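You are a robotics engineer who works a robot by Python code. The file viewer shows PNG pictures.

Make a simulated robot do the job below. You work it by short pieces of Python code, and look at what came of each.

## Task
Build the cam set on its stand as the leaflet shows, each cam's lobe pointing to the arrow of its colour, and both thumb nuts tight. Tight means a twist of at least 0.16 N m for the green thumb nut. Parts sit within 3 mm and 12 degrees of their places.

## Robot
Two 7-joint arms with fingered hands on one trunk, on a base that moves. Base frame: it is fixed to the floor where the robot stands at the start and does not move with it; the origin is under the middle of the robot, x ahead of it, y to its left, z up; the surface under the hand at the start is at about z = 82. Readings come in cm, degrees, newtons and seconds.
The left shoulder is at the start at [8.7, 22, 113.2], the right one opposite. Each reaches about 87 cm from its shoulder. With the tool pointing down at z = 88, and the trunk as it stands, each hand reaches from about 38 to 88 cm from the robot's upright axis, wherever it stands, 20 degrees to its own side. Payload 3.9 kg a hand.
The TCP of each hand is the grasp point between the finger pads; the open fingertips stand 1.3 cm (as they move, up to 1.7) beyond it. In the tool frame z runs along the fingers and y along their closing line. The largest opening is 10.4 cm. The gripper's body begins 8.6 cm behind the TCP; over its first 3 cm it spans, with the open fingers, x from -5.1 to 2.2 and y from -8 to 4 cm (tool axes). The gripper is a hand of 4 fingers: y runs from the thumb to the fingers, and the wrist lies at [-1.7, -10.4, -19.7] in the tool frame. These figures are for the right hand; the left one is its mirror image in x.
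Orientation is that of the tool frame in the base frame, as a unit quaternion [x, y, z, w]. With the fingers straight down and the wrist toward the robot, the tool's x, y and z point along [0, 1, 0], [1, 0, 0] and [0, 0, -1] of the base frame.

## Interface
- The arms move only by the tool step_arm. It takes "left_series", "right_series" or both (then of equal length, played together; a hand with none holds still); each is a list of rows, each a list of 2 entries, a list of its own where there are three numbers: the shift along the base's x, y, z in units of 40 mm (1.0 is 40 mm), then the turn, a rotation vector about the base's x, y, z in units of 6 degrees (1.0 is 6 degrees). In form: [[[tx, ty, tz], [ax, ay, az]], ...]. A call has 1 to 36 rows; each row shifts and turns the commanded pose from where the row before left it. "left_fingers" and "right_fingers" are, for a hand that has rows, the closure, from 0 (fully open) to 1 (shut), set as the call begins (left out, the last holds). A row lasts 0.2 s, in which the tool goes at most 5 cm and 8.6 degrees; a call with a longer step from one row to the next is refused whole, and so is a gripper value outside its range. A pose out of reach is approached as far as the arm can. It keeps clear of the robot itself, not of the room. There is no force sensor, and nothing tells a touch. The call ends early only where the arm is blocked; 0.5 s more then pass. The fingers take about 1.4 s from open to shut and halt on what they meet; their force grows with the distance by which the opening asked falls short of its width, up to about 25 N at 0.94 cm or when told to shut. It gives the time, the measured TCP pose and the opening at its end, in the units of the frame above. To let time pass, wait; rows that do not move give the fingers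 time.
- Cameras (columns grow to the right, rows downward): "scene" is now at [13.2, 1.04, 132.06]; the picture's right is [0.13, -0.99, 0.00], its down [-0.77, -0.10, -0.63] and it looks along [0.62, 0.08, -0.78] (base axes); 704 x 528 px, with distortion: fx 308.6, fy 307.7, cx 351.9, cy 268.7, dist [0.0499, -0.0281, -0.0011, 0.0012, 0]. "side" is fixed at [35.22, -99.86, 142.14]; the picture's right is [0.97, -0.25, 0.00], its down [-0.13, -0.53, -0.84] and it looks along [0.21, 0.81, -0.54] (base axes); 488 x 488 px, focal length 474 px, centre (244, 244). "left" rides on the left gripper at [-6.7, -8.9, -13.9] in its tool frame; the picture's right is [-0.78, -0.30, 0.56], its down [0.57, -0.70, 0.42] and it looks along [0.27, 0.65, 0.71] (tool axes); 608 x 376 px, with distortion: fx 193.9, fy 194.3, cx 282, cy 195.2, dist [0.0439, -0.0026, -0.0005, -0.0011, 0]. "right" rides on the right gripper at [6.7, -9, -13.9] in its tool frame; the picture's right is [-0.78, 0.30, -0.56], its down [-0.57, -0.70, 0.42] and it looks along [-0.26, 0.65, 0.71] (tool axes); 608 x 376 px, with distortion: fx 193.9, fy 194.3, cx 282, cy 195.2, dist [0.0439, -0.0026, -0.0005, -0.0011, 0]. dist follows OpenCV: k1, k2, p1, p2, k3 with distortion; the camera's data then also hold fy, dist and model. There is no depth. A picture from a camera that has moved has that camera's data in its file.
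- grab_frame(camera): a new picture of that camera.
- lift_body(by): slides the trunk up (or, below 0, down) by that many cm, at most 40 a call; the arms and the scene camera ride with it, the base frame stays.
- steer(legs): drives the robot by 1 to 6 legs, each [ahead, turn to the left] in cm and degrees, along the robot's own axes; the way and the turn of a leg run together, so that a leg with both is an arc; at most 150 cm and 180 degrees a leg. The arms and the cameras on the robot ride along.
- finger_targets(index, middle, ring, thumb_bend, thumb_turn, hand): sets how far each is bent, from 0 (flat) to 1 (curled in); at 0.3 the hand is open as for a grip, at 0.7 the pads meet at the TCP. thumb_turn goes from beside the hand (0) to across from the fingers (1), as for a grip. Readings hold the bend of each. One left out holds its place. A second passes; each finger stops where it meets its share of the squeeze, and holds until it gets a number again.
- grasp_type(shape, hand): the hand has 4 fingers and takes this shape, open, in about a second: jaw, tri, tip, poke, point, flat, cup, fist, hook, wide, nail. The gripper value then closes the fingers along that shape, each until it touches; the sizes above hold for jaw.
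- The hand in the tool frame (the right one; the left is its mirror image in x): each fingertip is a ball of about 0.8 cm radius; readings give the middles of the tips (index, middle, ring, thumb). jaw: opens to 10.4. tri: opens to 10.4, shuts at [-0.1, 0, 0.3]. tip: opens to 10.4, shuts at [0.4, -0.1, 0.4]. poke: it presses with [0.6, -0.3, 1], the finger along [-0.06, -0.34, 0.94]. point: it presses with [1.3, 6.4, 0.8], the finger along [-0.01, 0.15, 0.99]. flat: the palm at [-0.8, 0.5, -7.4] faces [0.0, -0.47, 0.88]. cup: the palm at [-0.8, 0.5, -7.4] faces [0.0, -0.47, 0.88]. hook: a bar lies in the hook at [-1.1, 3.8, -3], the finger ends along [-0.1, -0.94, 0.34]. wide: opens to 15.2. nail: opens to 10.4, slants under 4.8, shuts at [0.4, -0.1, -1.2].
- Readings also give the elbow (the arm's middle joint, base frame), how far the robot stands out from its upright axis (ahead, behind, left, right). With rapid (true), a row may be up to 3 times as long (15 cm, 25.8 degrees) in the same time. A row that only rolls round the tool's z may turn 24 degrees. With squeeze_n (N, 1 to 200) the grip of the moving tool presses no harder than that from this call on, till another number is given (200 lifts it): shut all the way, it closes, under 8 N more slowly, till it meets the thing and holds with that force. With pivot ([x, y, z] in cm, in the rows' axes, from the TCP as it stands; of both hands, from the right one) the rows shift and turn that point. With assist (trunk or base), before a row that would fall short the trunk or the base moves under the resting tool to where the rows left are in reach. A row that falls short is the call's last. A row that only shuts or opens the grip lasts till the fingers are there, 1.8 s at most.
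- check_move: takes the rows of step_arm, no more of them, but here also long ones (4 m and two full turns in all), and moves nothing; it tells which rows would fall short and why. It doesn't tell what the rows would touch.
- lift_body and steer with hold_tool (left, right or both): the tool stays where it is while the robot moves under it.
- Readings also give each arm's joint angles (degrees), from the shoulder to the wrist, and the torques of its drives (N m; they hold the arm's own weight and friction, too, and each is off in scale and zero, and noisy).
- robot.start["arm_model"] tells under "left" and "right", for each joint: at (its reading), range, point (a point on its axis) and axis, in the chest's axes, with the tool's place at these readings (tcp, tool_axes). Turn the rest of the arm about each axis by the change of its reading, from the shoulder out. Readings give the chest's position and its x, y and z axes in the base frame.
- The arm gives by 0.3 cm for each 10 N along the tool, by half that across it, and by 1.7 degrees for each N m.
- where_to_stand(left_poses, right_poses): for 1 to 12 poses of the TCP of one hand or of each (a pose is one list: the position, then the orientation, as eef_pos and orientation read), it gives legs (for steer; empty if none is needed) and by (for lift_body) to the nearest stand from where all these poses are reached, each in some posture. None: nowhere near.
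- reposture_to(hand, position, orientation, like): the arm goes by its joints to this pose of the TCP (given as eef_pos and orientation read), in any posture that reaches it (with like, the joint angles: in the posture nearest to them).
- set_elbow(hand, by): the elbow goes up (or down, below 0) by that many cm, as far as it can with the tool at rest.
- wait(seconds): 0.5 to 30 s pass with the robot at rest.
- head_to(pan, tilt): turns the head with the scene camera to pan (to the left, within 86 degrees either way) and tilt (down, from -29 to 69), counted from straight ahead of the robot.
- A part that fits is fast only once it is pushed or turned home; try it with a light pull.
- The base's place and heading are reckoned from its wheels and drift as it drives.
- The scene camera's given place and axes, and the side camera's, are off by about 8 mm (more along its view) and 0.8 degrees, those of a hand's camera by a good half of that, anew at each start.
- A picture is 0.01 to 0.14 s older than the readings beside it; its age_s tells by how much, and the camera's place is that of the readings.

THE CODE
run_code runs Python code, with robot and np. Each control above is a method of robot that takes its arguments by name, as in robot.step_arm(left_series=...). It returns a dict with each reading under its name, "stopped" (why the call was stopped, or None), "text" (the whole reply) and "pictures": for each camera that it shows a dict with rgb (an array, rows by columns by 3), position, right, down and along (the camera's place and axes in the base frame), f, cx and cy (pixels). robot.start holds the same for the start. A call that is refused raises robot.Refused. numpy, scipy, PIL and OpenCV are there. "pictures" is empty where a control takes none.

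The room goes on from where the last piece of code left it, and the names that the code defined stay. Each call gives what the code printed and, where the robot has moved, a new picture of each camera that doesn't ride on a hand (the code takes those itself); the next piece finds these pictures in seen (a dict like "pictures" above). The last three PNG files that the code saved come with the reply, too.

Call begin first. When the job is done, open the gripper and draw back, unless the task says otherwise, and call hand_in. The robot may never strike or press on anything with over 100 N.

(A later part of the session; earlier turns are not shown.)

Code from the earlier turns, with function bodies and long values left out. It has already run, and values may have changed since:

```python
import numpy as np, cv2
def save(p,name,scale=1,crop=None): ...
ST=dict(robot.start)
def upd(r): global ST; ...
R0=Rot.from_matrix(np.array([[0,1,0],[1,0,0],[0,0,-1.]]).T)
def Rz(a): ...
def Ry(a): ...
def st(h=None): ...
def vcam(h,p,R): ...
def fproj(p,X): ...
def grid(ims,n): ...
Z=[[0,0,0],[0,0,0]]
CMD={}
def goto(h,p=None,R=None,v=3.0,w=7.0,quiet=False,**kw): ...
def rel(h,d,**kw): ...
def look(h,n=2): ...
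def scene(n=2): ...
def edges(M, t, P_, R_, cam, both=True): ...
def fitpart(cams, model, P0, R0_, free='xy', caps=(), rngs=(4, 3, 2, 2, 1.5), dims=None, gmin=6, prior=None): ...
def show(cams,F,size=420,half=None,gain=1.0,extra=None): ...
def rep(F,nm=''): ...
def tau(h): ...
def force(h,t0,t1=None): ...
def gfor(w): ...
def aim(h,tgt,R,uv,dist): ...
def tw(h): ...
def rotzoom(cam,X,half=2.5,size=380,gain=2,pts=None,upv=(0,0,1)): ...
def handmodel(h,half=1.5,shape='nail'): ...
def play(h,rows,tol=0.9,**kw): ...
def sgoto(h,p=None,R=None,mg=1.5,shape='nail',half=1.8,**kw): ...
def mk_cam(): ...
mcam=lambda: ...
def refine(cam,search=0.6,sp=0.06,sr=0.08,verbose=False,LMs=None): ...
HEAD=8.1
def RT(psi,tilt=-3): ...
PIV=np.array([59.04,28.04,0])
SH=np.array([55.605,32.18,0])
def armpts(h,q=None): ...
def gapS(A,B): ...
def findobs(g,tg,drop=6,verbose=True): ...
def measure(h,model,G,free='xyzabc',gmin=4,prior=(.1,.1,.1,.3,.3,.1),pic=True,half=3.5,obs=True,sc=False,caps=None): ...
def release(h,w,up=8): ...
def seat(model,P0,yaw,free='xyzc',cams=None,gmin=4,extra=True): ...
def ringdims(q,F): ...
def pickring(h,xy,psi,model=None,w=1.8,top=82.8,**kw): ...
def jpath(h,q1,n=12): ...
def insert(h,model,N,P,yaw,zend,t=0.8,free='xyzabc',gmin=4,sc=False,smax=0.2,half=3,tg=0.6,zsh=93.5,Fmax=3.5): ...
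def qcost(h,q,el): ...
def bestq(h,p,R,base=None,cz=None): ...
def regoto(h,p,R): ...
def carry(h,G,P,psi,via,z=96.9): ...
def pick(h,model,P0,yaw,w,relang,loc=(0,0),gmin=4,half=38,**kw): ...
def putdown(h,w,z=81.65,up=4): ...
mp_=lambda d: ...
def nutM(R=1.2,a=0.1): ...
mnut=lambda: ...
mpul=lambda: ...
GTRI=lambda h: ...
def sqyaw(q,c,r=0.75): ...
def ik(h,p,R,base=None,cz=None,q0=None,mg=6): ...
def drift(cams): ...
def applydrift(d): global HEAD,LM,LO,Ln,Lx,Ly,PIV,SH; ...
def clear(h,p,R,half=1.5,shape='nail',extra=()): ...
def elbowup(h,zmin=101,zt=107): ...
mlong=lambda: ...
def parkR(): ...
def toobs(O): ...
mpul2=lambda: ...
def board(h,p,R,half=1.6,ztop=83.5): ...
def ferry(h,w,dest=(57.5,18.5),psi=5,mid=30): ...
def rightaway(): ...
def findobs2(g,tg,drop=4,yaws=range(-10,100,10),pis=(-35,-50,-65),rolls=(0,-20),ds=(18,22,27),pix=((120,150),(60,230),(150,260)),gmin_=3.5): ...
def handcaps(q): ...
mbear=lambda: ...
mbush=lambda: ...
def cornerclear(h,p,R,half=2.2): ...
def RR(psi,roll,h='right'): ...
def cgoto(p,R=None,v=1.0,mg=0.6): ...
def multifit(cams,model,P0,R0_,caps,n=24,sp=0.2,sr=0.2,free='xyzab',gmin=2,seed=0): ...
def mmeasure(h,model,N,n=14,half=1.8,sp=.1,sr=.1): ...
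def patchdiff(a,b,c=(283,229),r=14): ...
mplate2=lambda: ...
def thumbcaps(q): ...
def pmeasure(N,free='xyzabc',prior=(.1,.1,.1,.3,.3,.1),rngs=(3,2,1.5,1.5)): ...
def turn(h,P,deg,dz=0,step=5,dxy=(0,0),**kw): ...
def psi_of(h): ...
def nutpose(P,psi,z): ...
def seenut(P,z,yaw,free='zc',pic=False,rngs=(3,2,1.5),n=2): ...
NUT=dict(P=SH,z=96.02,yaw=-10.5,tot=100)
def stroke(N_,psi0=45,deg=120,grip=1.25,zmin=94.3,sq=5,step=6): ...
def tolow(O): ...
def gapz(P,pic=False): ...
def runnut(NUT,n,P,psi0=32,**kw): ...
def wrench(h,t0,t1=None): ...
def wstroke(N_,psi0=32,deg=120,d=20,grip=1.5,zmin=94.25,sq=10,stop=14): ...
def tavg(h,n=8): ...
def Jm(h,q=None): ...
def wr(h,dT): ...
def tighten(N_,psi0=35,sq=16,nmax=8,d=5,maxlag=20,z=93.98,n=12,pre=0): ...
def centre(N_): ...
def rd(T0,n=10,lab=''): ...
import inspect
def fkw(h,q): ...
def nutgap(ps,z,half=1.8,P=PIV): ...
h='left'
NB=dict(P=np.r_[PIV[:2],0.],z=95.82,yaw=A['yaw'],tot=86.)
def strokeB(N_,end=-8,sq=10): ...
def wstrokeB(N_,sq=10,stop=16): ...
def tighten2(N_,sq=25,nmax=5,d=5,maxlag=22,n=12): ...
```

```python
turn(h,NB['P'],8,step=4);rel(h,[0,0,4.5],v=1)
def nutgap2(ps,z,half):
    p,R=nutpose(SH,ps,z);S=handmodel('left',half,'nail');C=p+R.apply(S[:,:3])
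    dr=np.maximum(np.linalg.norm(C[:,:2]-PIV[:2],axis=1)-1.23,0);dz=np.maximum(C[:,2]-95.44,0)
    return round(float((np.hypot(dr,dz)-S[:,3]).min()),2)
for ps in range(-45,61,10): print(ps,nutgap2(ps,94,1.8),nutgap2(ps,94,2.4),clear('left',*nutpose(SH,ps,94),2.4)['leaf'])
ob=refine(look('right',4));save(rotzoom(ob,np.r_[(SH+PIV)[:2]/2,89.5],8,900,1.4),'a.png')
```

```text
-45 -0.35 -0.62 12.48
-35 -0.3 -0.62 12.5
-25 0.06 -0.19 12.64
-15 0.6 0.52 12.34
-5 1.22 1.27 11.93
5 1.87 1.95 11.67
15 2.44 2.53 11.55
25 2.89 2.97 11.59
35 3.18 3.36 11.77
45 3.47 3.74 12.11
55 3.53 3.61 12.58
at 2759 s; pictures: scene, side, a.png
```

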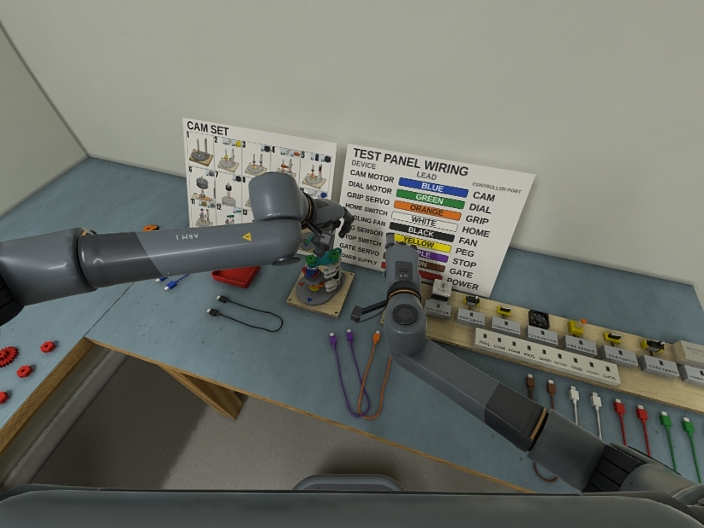

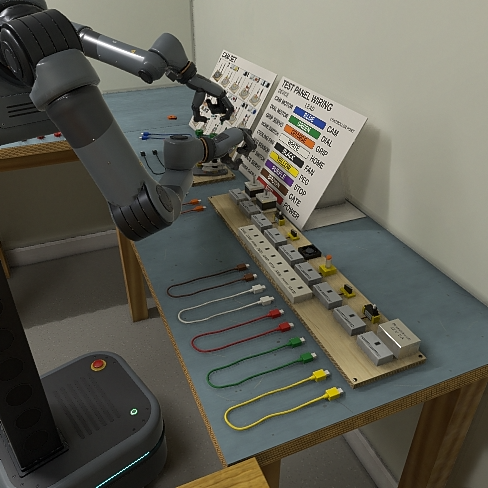

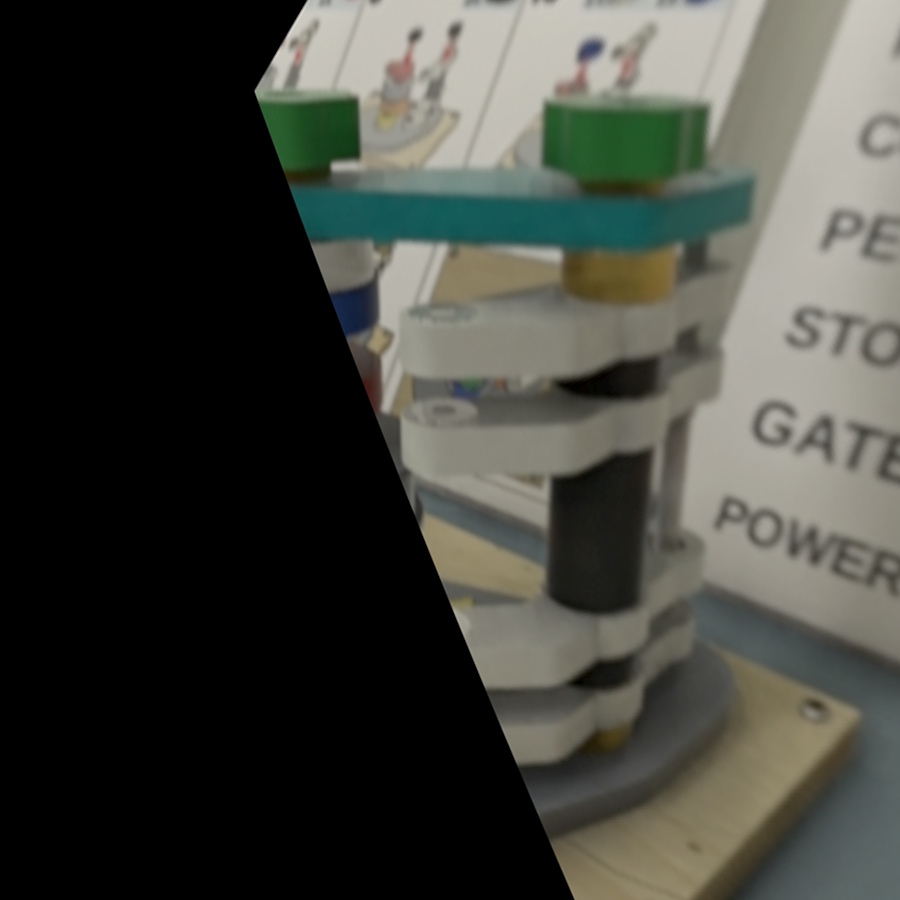

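```python
p,R=nutpose(SH,49,98.3);sgoto(h,p,R,v=1.2,mg=.8)
A=seenut(SH,95.44,NUT['yaw'],n=4);print(A['yaw'],A['z'],A['inl'],A['off'])
p,R=nutpose(SH,49,95.6);goto(h,p,R,v=.7,quiet=True);centre(NUT)
t0=tau(h);rel(h,[0,0,-1.0],v=.3,quiet=True);print(force(h,t0).round(1));rel(h,[0,0,94.03-CMD[h][0][2]],v=.2,quiet=True);print(force(h,t0).round(1));centre(NUT)
tighten2(NUT,nmax=5,d=4,maxlag=14,n=16);print(psi_of(h),NUT)
```

```text
-2032.4333777853767 95.43984718046846 0.7520661157024794 0.030631236723989094
nut in tool [-0.25 -0.19  0.23]
nut in tool [-0.36 -0.17  0.19]
[-1.5  0.4  1.1]
[-1.   0.2  1.1]
nut in tool [-0.37 -0.16 -1.39]
off hollow 0
45 lag 4 3.6
41 lag 8 3.6
37 lag 10 3.49
33 lag 15 3.49
nut turned 1; F [-1.4  0.6 -3.4] M [-0.01 -0.26 -0.29]
32.999999999999986 {'P': array([55.68, 32.04,  0.  ]), 'z': 95.44, 'yaw': np.float64(-2033.898589208201), 'tot': np.float64(2115.66803621995)}
at 2796 s; pictures: scene, side, a.png
```

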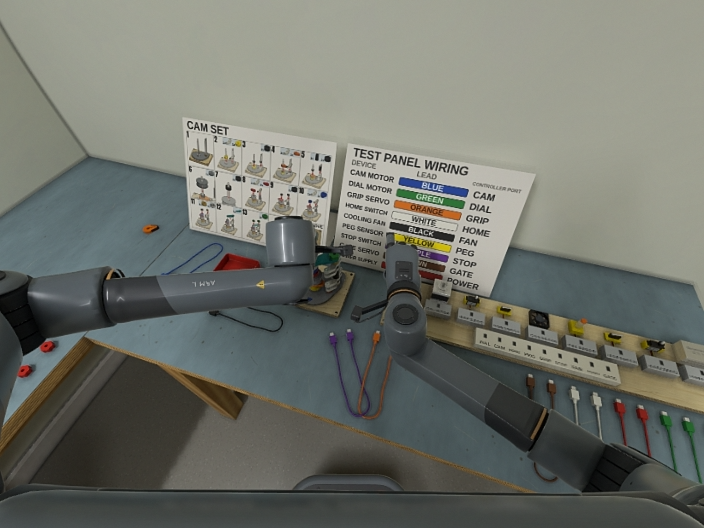

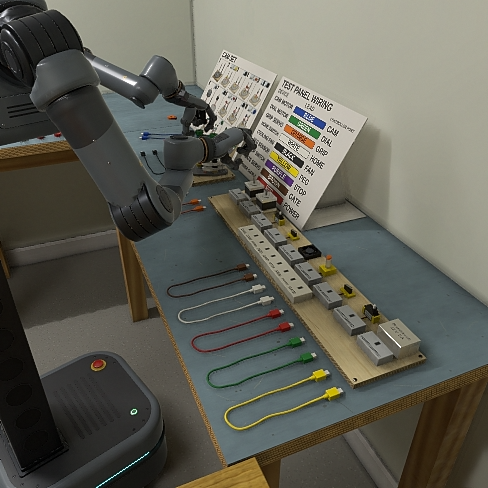

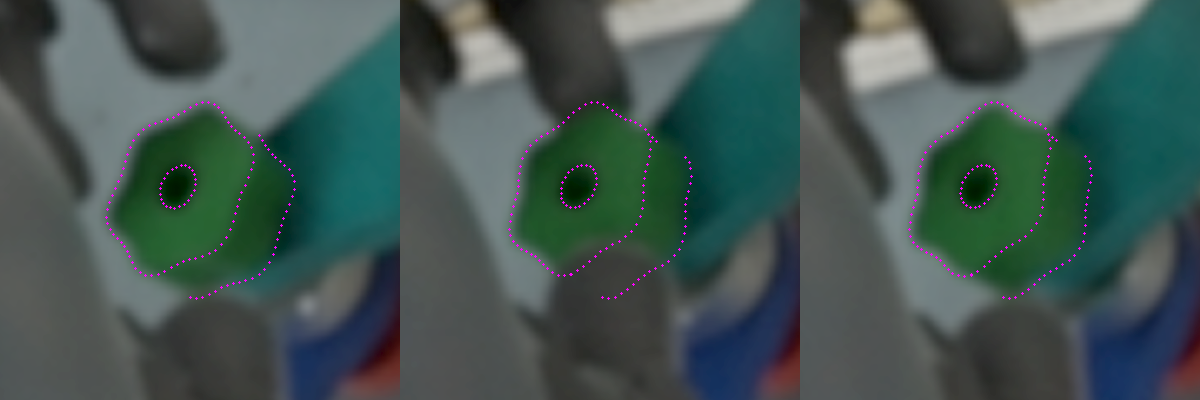

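```python
rel(h,[0,0,6],v=1);rel(h,[0,0,3],v=1.5)
sgoto('left',[50,44,103],RT(10),v=2)
sgoto('right',CMD['right'][0]+[-1,-4,3],v=1.5)
sgoto('right',[63,14,97],Rz(20)*Ry(-38)*R0,v=1.5)
ob=refine(look('right',4));sc_=refine(scene(4));lf=refine(look('left',4))
c=np.r_[SH[:2]+[1,-1],88.5]
save(grid([rotzoom(x,c,9,600,1.3) for x in(ob,sc_,lf)],3),'a.png')
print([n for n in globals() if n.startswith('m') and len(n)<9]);print(HEAD)
```

```text
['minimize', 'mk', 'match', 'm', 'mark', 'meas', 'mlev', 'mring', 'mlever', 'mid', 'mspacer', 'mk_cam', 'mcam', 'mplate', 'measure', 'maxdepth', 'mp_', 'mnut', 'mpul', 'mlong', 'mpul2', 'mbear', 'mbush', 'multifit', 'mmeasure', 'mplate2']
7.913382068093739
at 2803 s; pictures: scene, side, a.png
```

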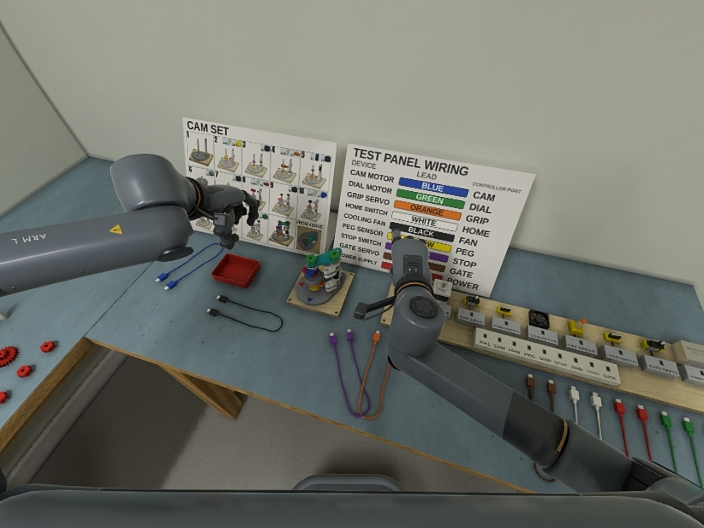

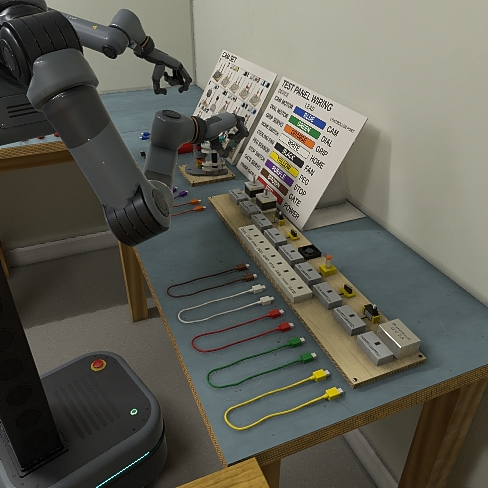

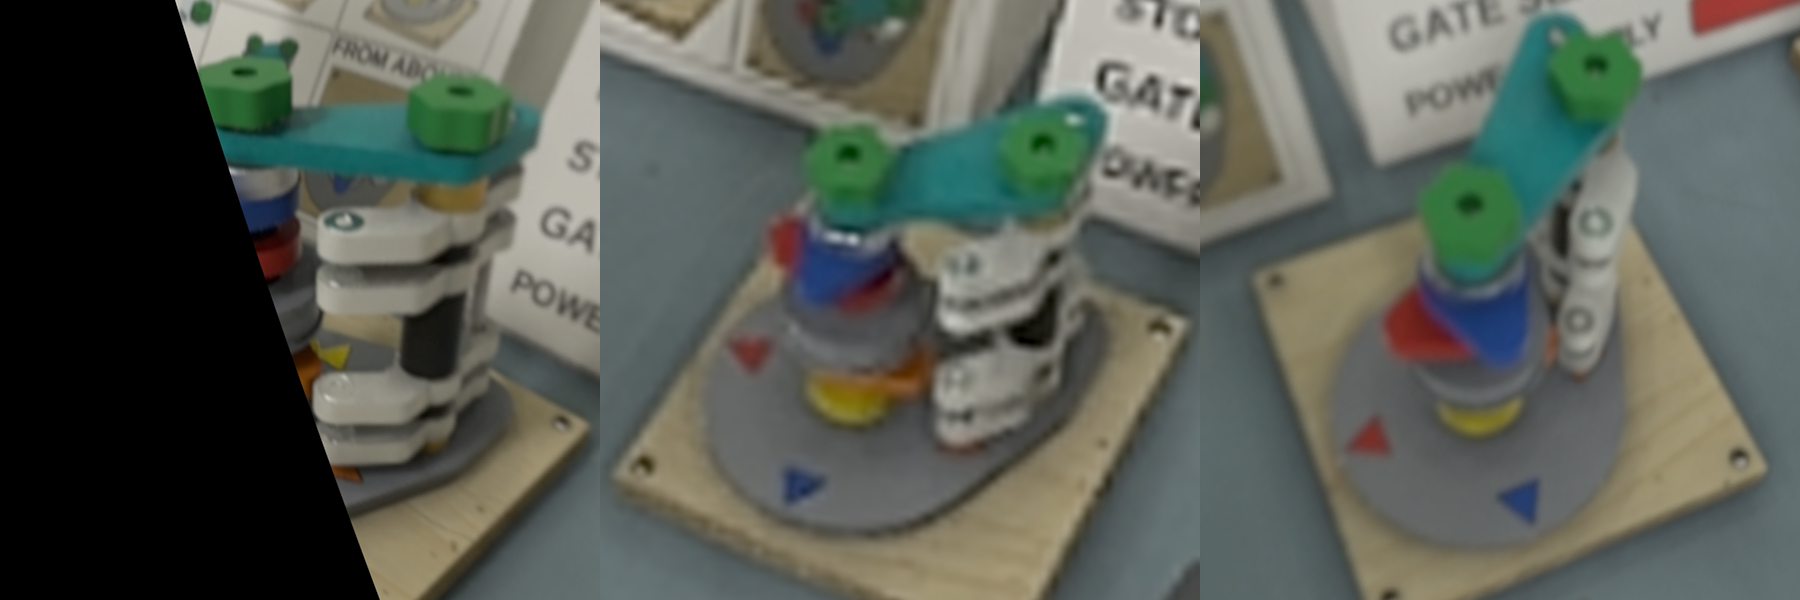

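```python
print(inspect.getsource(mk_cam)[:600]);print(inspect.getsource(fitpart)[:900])
cands=[]
tg=np.r_[SH[:2]+[1.5,0.2],85]
for y in(-60,-75,-90,-105):
  for pi in(-25,-35,-45):
    for d in(19,22):
        R=Rz(y)*Ry(pi)*R0;p=aim('left',tg,R,(450,150),d);o=clear('left',p,R)
        if min(v for k,v in o.items() if k!='low')<4 or o['low']<89: continue
        q_,e,el=ik('left',p,R,q0=ST['left_joint angles'])
        if e>0.1: continue
        cam=vcam('left',p,R);cands.append((p,R));print(len(cands)-1,y,pi,d,p.round(1),cam['position'].round(1),np.round(q_).astype(int),o)
```

```text
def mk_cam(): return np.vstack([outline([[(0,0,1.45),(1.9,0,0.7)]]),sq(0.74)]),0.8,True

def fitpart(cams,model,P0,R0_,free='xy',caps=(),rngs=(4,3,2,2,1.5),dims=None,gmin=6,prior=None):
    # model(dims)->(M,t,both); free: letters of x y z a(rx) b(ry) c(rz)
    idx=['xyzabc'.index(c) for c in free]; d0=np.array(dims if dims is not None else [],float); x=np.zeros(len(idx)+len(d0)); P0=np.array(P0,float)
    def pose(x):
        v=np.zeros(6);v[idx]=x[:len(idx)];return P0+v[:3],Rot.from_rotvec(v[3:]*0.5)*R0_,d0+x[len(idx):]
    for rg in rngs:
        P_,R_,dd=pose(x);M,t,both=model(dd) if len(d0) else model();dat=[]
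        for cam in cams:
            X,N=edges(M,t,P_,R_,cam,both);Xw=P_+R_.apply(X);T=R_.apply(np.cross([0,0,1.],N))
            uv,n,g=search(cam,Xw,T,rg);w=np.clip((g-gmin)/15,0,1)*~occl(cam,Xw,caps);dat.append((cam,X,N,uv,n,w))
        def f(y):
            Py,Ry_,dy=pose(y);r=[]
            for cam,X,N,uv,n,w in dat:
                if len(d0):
at 2803 s; pictures: none, as the robot has not moved
```

```python
cands=[]
for y in(-30,-45,-60,-75):
  for pi in(0,-15,-30):
    R=Rz(y)*Ry(pi)*R0
    for x in(56,59,62,65):
      for yy in(42,46,50):
        for z in(92,96):
            p=np.array([x,yy,z],float);o=clear('left',p,R)
            if min(v for k,v in o.items() if k!='low')<3.5 or o['low']<89.5: continue
            cam=vcam('left',p,R);uv=fproj(cam,tg).ravel()
            if not(370<uv[0]<570 and 40<uv[1]<330): continue
            q_,e,el=ik('left',p,R,q0=ST['left_joint angles'])
            if e>0.1 or abs(q_[5])<15: continue
            dv=tg-cam['position'];hd=np.degrees(np.arctan2(dv[1],dv[0]));cands.append((hd+np.linalg.norm(dv),p,R,(y,pi,p.tolist(),round(hd),round(np.linalg.norm(dv)),uv.round().tolist(),np.round(q_).astype(int).tolist(),o['leaf'])))
cands.sort(key=lambda t:t[0]);print(len(cands))
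for c_ in cands[:8]: print(c_[3])
```

```text
109
(-60, 0, [65.0, 42.0, 96.0], -80, 29, [389.0, 182.0], [70, 34, -62, 45, 112, -70, -70], 4.74)
(-45, 0, [65.0, 46.0, 96.0], -78, 29, [420.0, 166.0], [68, 40, -62, 52, 109, -61, -57], 3.94)
(-60, -15, [65.0, 42.0, 96.0], -77, 28, [407.0, 201.0], [67, 33, -52, 36, 121, -73, -83], 5.38)
(-30, 0, [65.0, 46.0, 96.0], -76, 28, [455.0, 186.0], [65, 47, -66, 66, 101, -49, -33], 3.95)
(-45, 0, [65.0, 42.0, 96.0], -74, 27, [414.0, 196.0], [67, 43, -65, 63, 107, -56, -48], 4.5)
(-45, -15, [65.0, 50.0, 96.0], -76, 31, [445.0, 159.0], [67, 34, -49, 27, 119, -69, -81], 4.21)
(-45, -15, [65.0, 46.0, 96.0], -73, 29, [440.0, 185.0], [61, 43, -54, 51, 120, -59, -70], 4.77)
(-45, 0, [62.0, 50.0, 92.0], -72, 29, [393.0, 120.0], [64, 41, -61, 46, 112, -62, -66], 3.81)
at 2803 s; pictures: none, as the robot has not moved
```

```python
sgoto('left',[58,46,100],RT(-20),v=2);sgoto('left',[62.5,46,96],RT(-30),v=1.5,mg=3);st('left')
lf2=refine(look('left',4))
ims=[rotzoom(lf2,np.r_[SH[:2]+[1,0],88.5],8,750,1.4)]
Fs={}
for nm,yw,z0,cams in(('yellow',HEAD,84.9,[lf2]),('orange',HEAD-90,86.2,[sc_,ob]),('red',HEAD+90,91.0,[lf,lf2,sc_]),('blue',HEAD+180,92.3,[lf,lf2,sc_])):
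    best=None
    for dz in np.arange(-1,1.01,.25):
        F=fitpart(cams,mcam,np.r_[SH[:2],z0+dz],Rz(yw),'zc',gmin=4,rngs=(2,1.5,1.2))
        if best is None or F['inl']*F['n']>best['inl']*best['n']: best=F
    Fs[nm]=best;rep(best,nm+' want %.0f'%yw)
pts=[]
for nm,F in Fs.items():
    X,_=edges(F['M'],F['t'],F['p'],F['R'],lf2);pts.append(F['p']+F['R'].apply(X))
ims.append(rotzoom(lf2,np.r_[SH[:2]+[1,0],88.5],8,750,1.4,pts=np.vstack(pts)))
save(grid(ims,2),'a.png')
```

```text
left [62.75 45.96 96.1 ] [0.86 0.5  0.01 0.03] w 3.31 q [60.0, 53.2, -63.2, 75.7, 99.3, -45.9, -31.3] elb [19.37, 49.21, 122.7]
base [8.07, 0.53, 25.1] chest [7.92, 0.1, 128.05] t 2806.0
yellow want 8 p [55.68 32.04 85.51] yaw 8.3 up [0. 0.] dims [] n 131 inl 0.76 med 0.18
orange want -82 p [55.68 32.04 84.56] yaw -60.4 up [0. 0.] dims [] n 164 inl 0.79 med 0.22
red want 98 p [55.68 32.04 90.87] yaw 99.0 up [0. 0.] dims [] n 428 inl 0.68 med 0.32
blue want 188 p [55.68 32.04 92.54] yaw -171.7 up [0. 0.] dims [] n 395 inl 0.64 med 0.32
at 2806 s; pictures: scene, side, a.png
```

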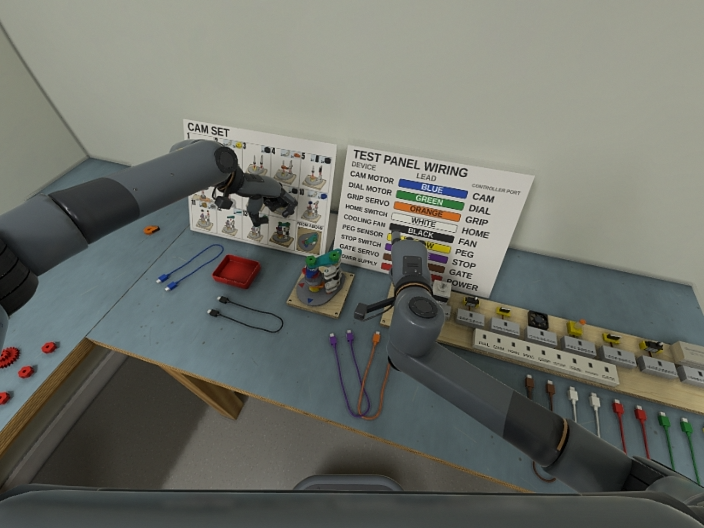

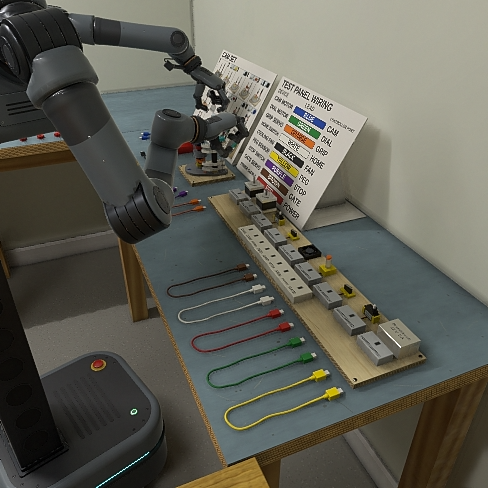

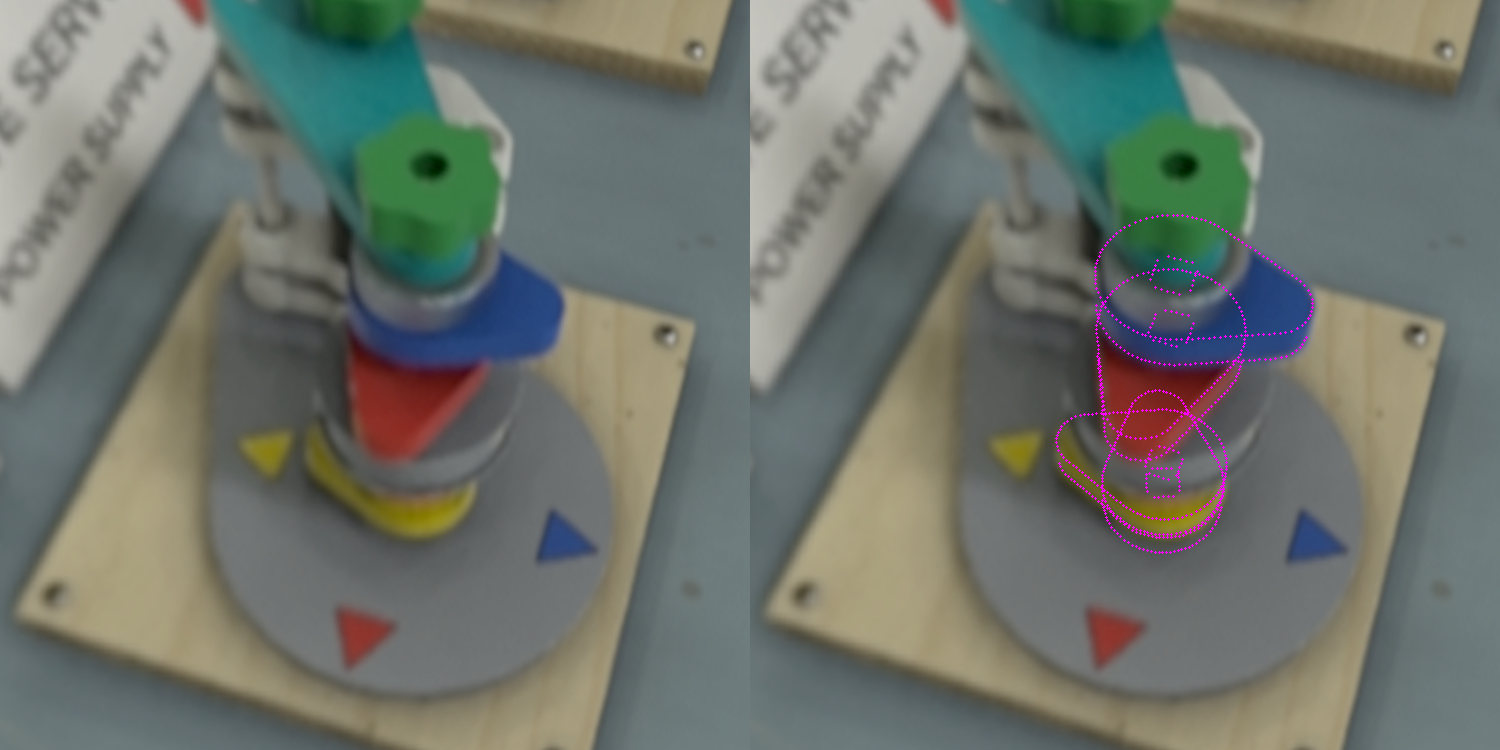

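```python
sgoto('left',[56,46,101],RT(-10),v=2);sgoto('left',[50,44,103],RT(10),v=2)
sgoto('right',[63,19,95.5],Rz(15)*Ry(-38)*R0,v=1.5,mg=3)
ob=refine(look('right',4));sc_=refine(scene(4));res=[]
for z0 in np.arange(86.6,87.7,.2):
    F=fitpart([ob,sc_],mcam,np.r_[SH[:2],z0],Rz(HEAD-90),'zc',gmin=4,rngs=(2,1.5,1.2));rep(F)
    if 86.5<F['p'][2]<87.8: res.append(F)
F=max(res,key=lambda F:F['inl']*F['n']);ims=[]
for cam in(ob,sc_):
    X,_=edges(F['M'],F['t'],F['p'],F['R'],cam);c=np.r_[SH[:2]+[0,-1.5],86.5];ims+=[rotzoom(cam,c,5,450,1.4),rotzoom(cam,c,5,450,1.4,pts=F['p']+F['R'].apply(X))]
save(grid(ims,4),'a.png');save(rotzoom(ob,np.r_[(SH+PIV)[:2]/2,89.5],8,800,1.4),'b.png')
```

```text
p [55.68 32.04 86.64] yaw -71.4 up [0. 0.] dims [] n 192 inl 0.59 med 0.41
 p [55.68 32.04 86.93] yaw -79.9 up [0. 0.] dims [] n 221 inl 0.63 med 0.34
 p [55.68 32.04 86.94] yaw -80.1 up [0. 0.] dims [] n 218 inl 0.65 med 0.34
 p [55.68 32.04 86.99] yaw -81.6 up [0. 0.] dims [] n 208 inl 0.63 med 0.38
 p [55.68 32.04 87.47] yaw -82.3 up [0. 0.] dims [] n 199 inl 0.49 med 0.52
 p [55.68 32.04 87.73] yaw -79.8 up [0. 0.] dims [] n 209 inl 0.62 med 0.37
at 2810 s; pictures: scene, side, a.png, b.png
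```

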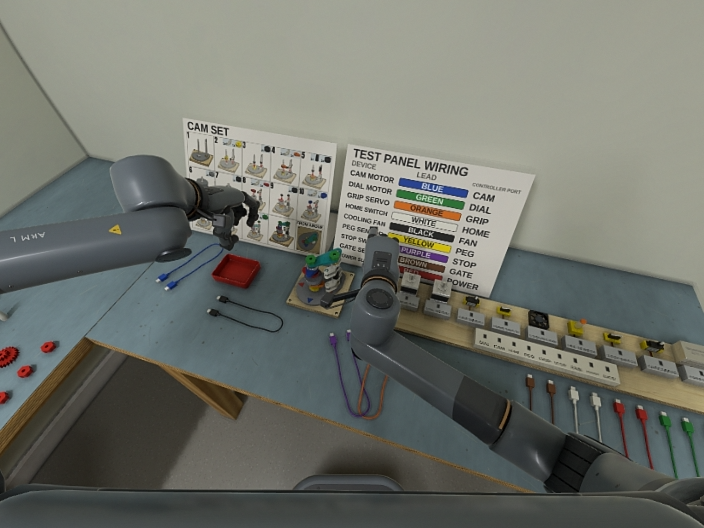

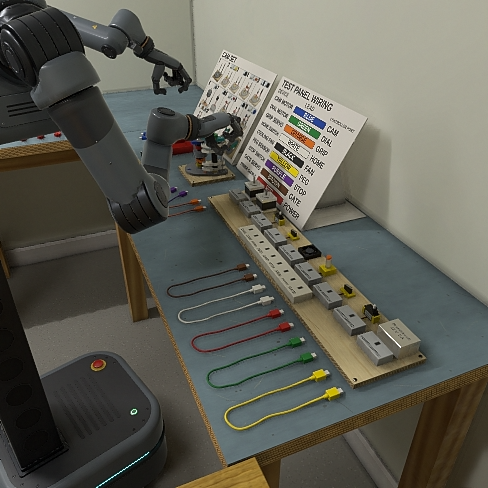

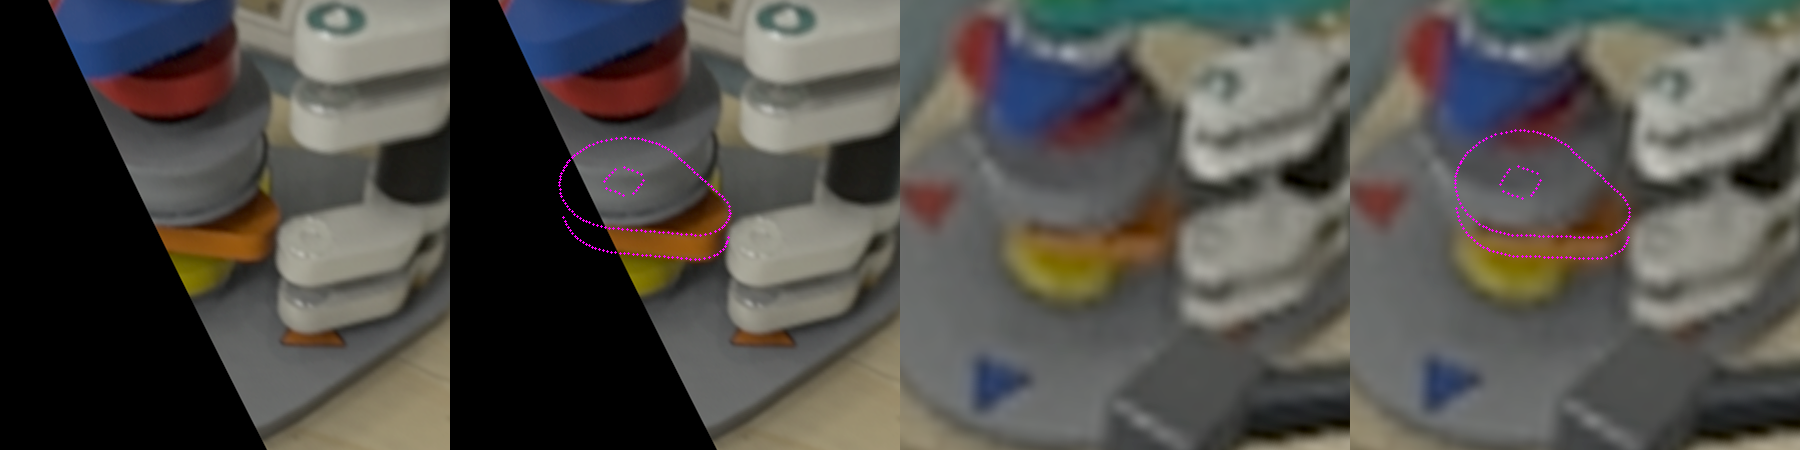

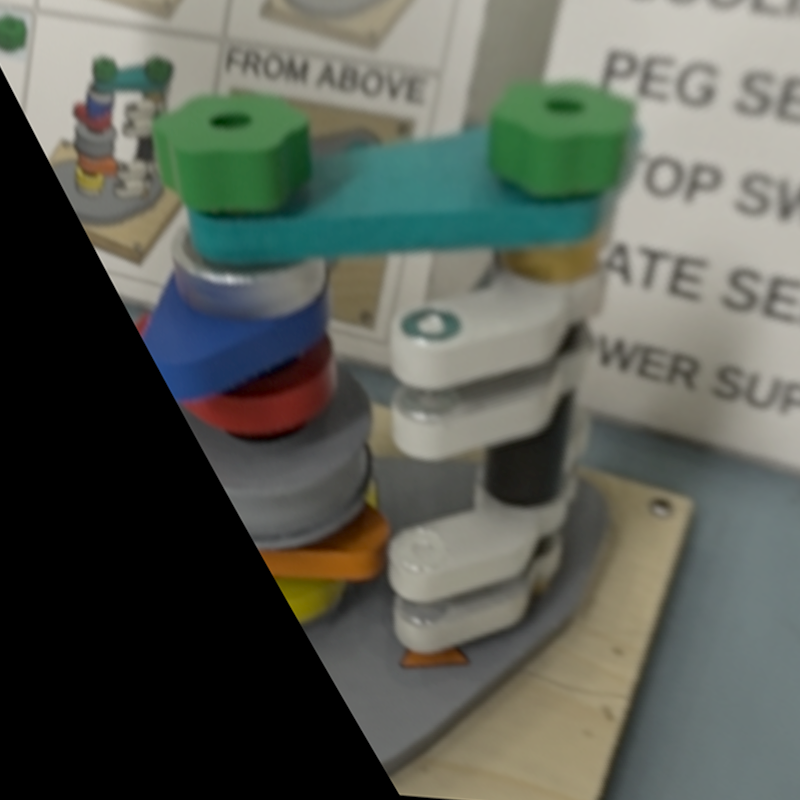

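```python
sgoto('right',[63,10,98],Rz(18)*Ry(-38)*R0,v=2);sgoto('right',[65,-8,103],Rz(18)*Ry(-35)*R0,v=2.5);st('right')
sgoto('left',[46,52,105],RT(15),v=2);st('left')
play('left',[Z],g=0,squeeze_n=200);play('right',[Z],g=0,squeeze_n=200);upd(robot.wait(seconds=2))
print(ST['left_grip_width'],ST['right_grip_width'])
sc_=refine(scene(4));save(rotzoom(sc_,np.r_[SH[:2]+[1,-1],88.5],12,700,1.2),'a.png')
```

```text
right [ 65.01  -8.06 102.96] [0.56 0.77 0.24 0.18] w 3.25 q [-30.4, 66.3, -10.7, 134.5, -31.1, -41.8, 90.0] elb [27.07, -43.96, 116.57]
base [8.07, 0.53, 25.1] chest [7.97, 0.09, 127.61] t 2813.8
left [ 46.03  52.16 105.03] [0.61 0.79 0.02 0.02] w 3.31 q [47.6, 97.4, -62.6, 124.9, 57.4, -38.8, 50.4] elb [0.21, 51.85, 132.64]
base [8.07, 0.53, 25.1] chest [7.94, 0.07, 127.61] t 2815.2
10.26 9.67
at 2824 s; pictures: scene, side, a.png
```

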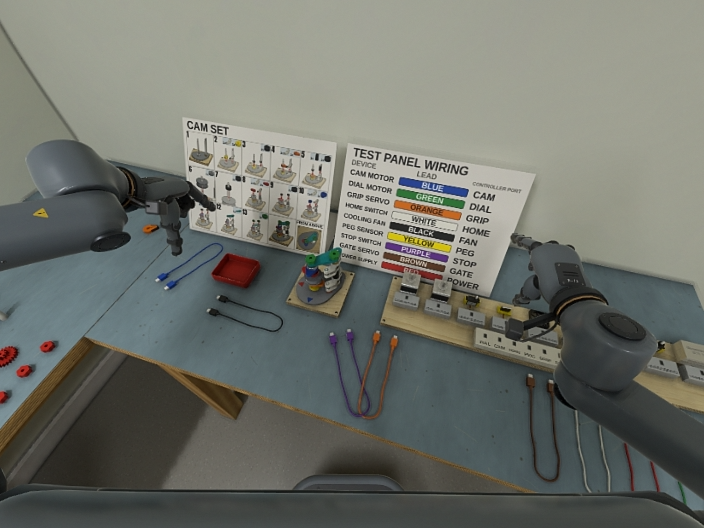

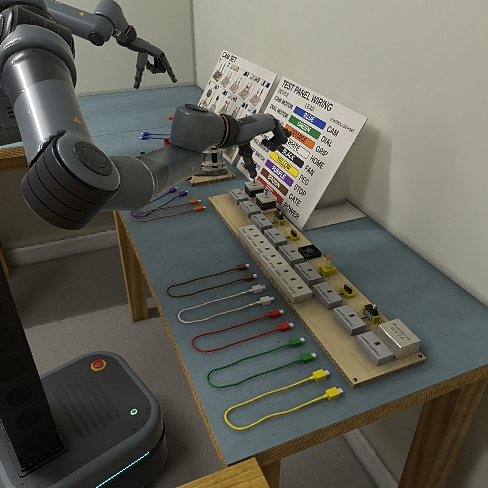

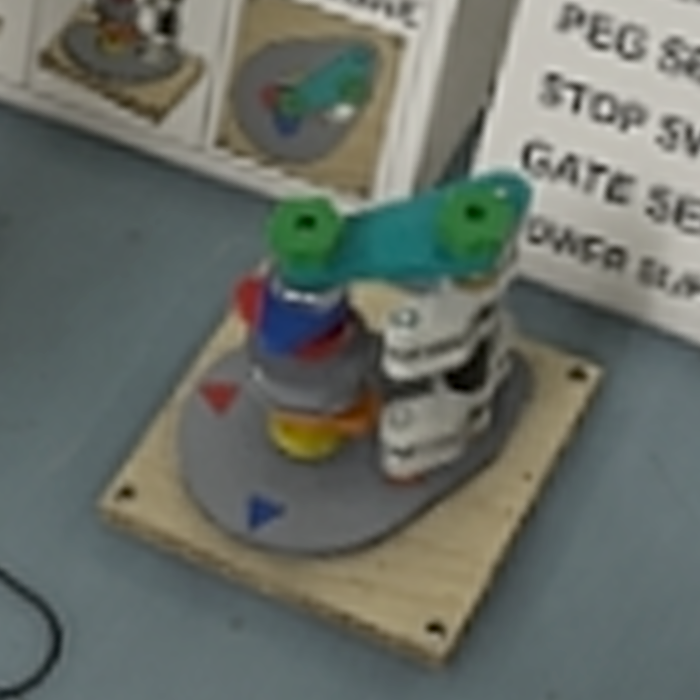

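Request:
hand_in()

```text
Handed in.
```

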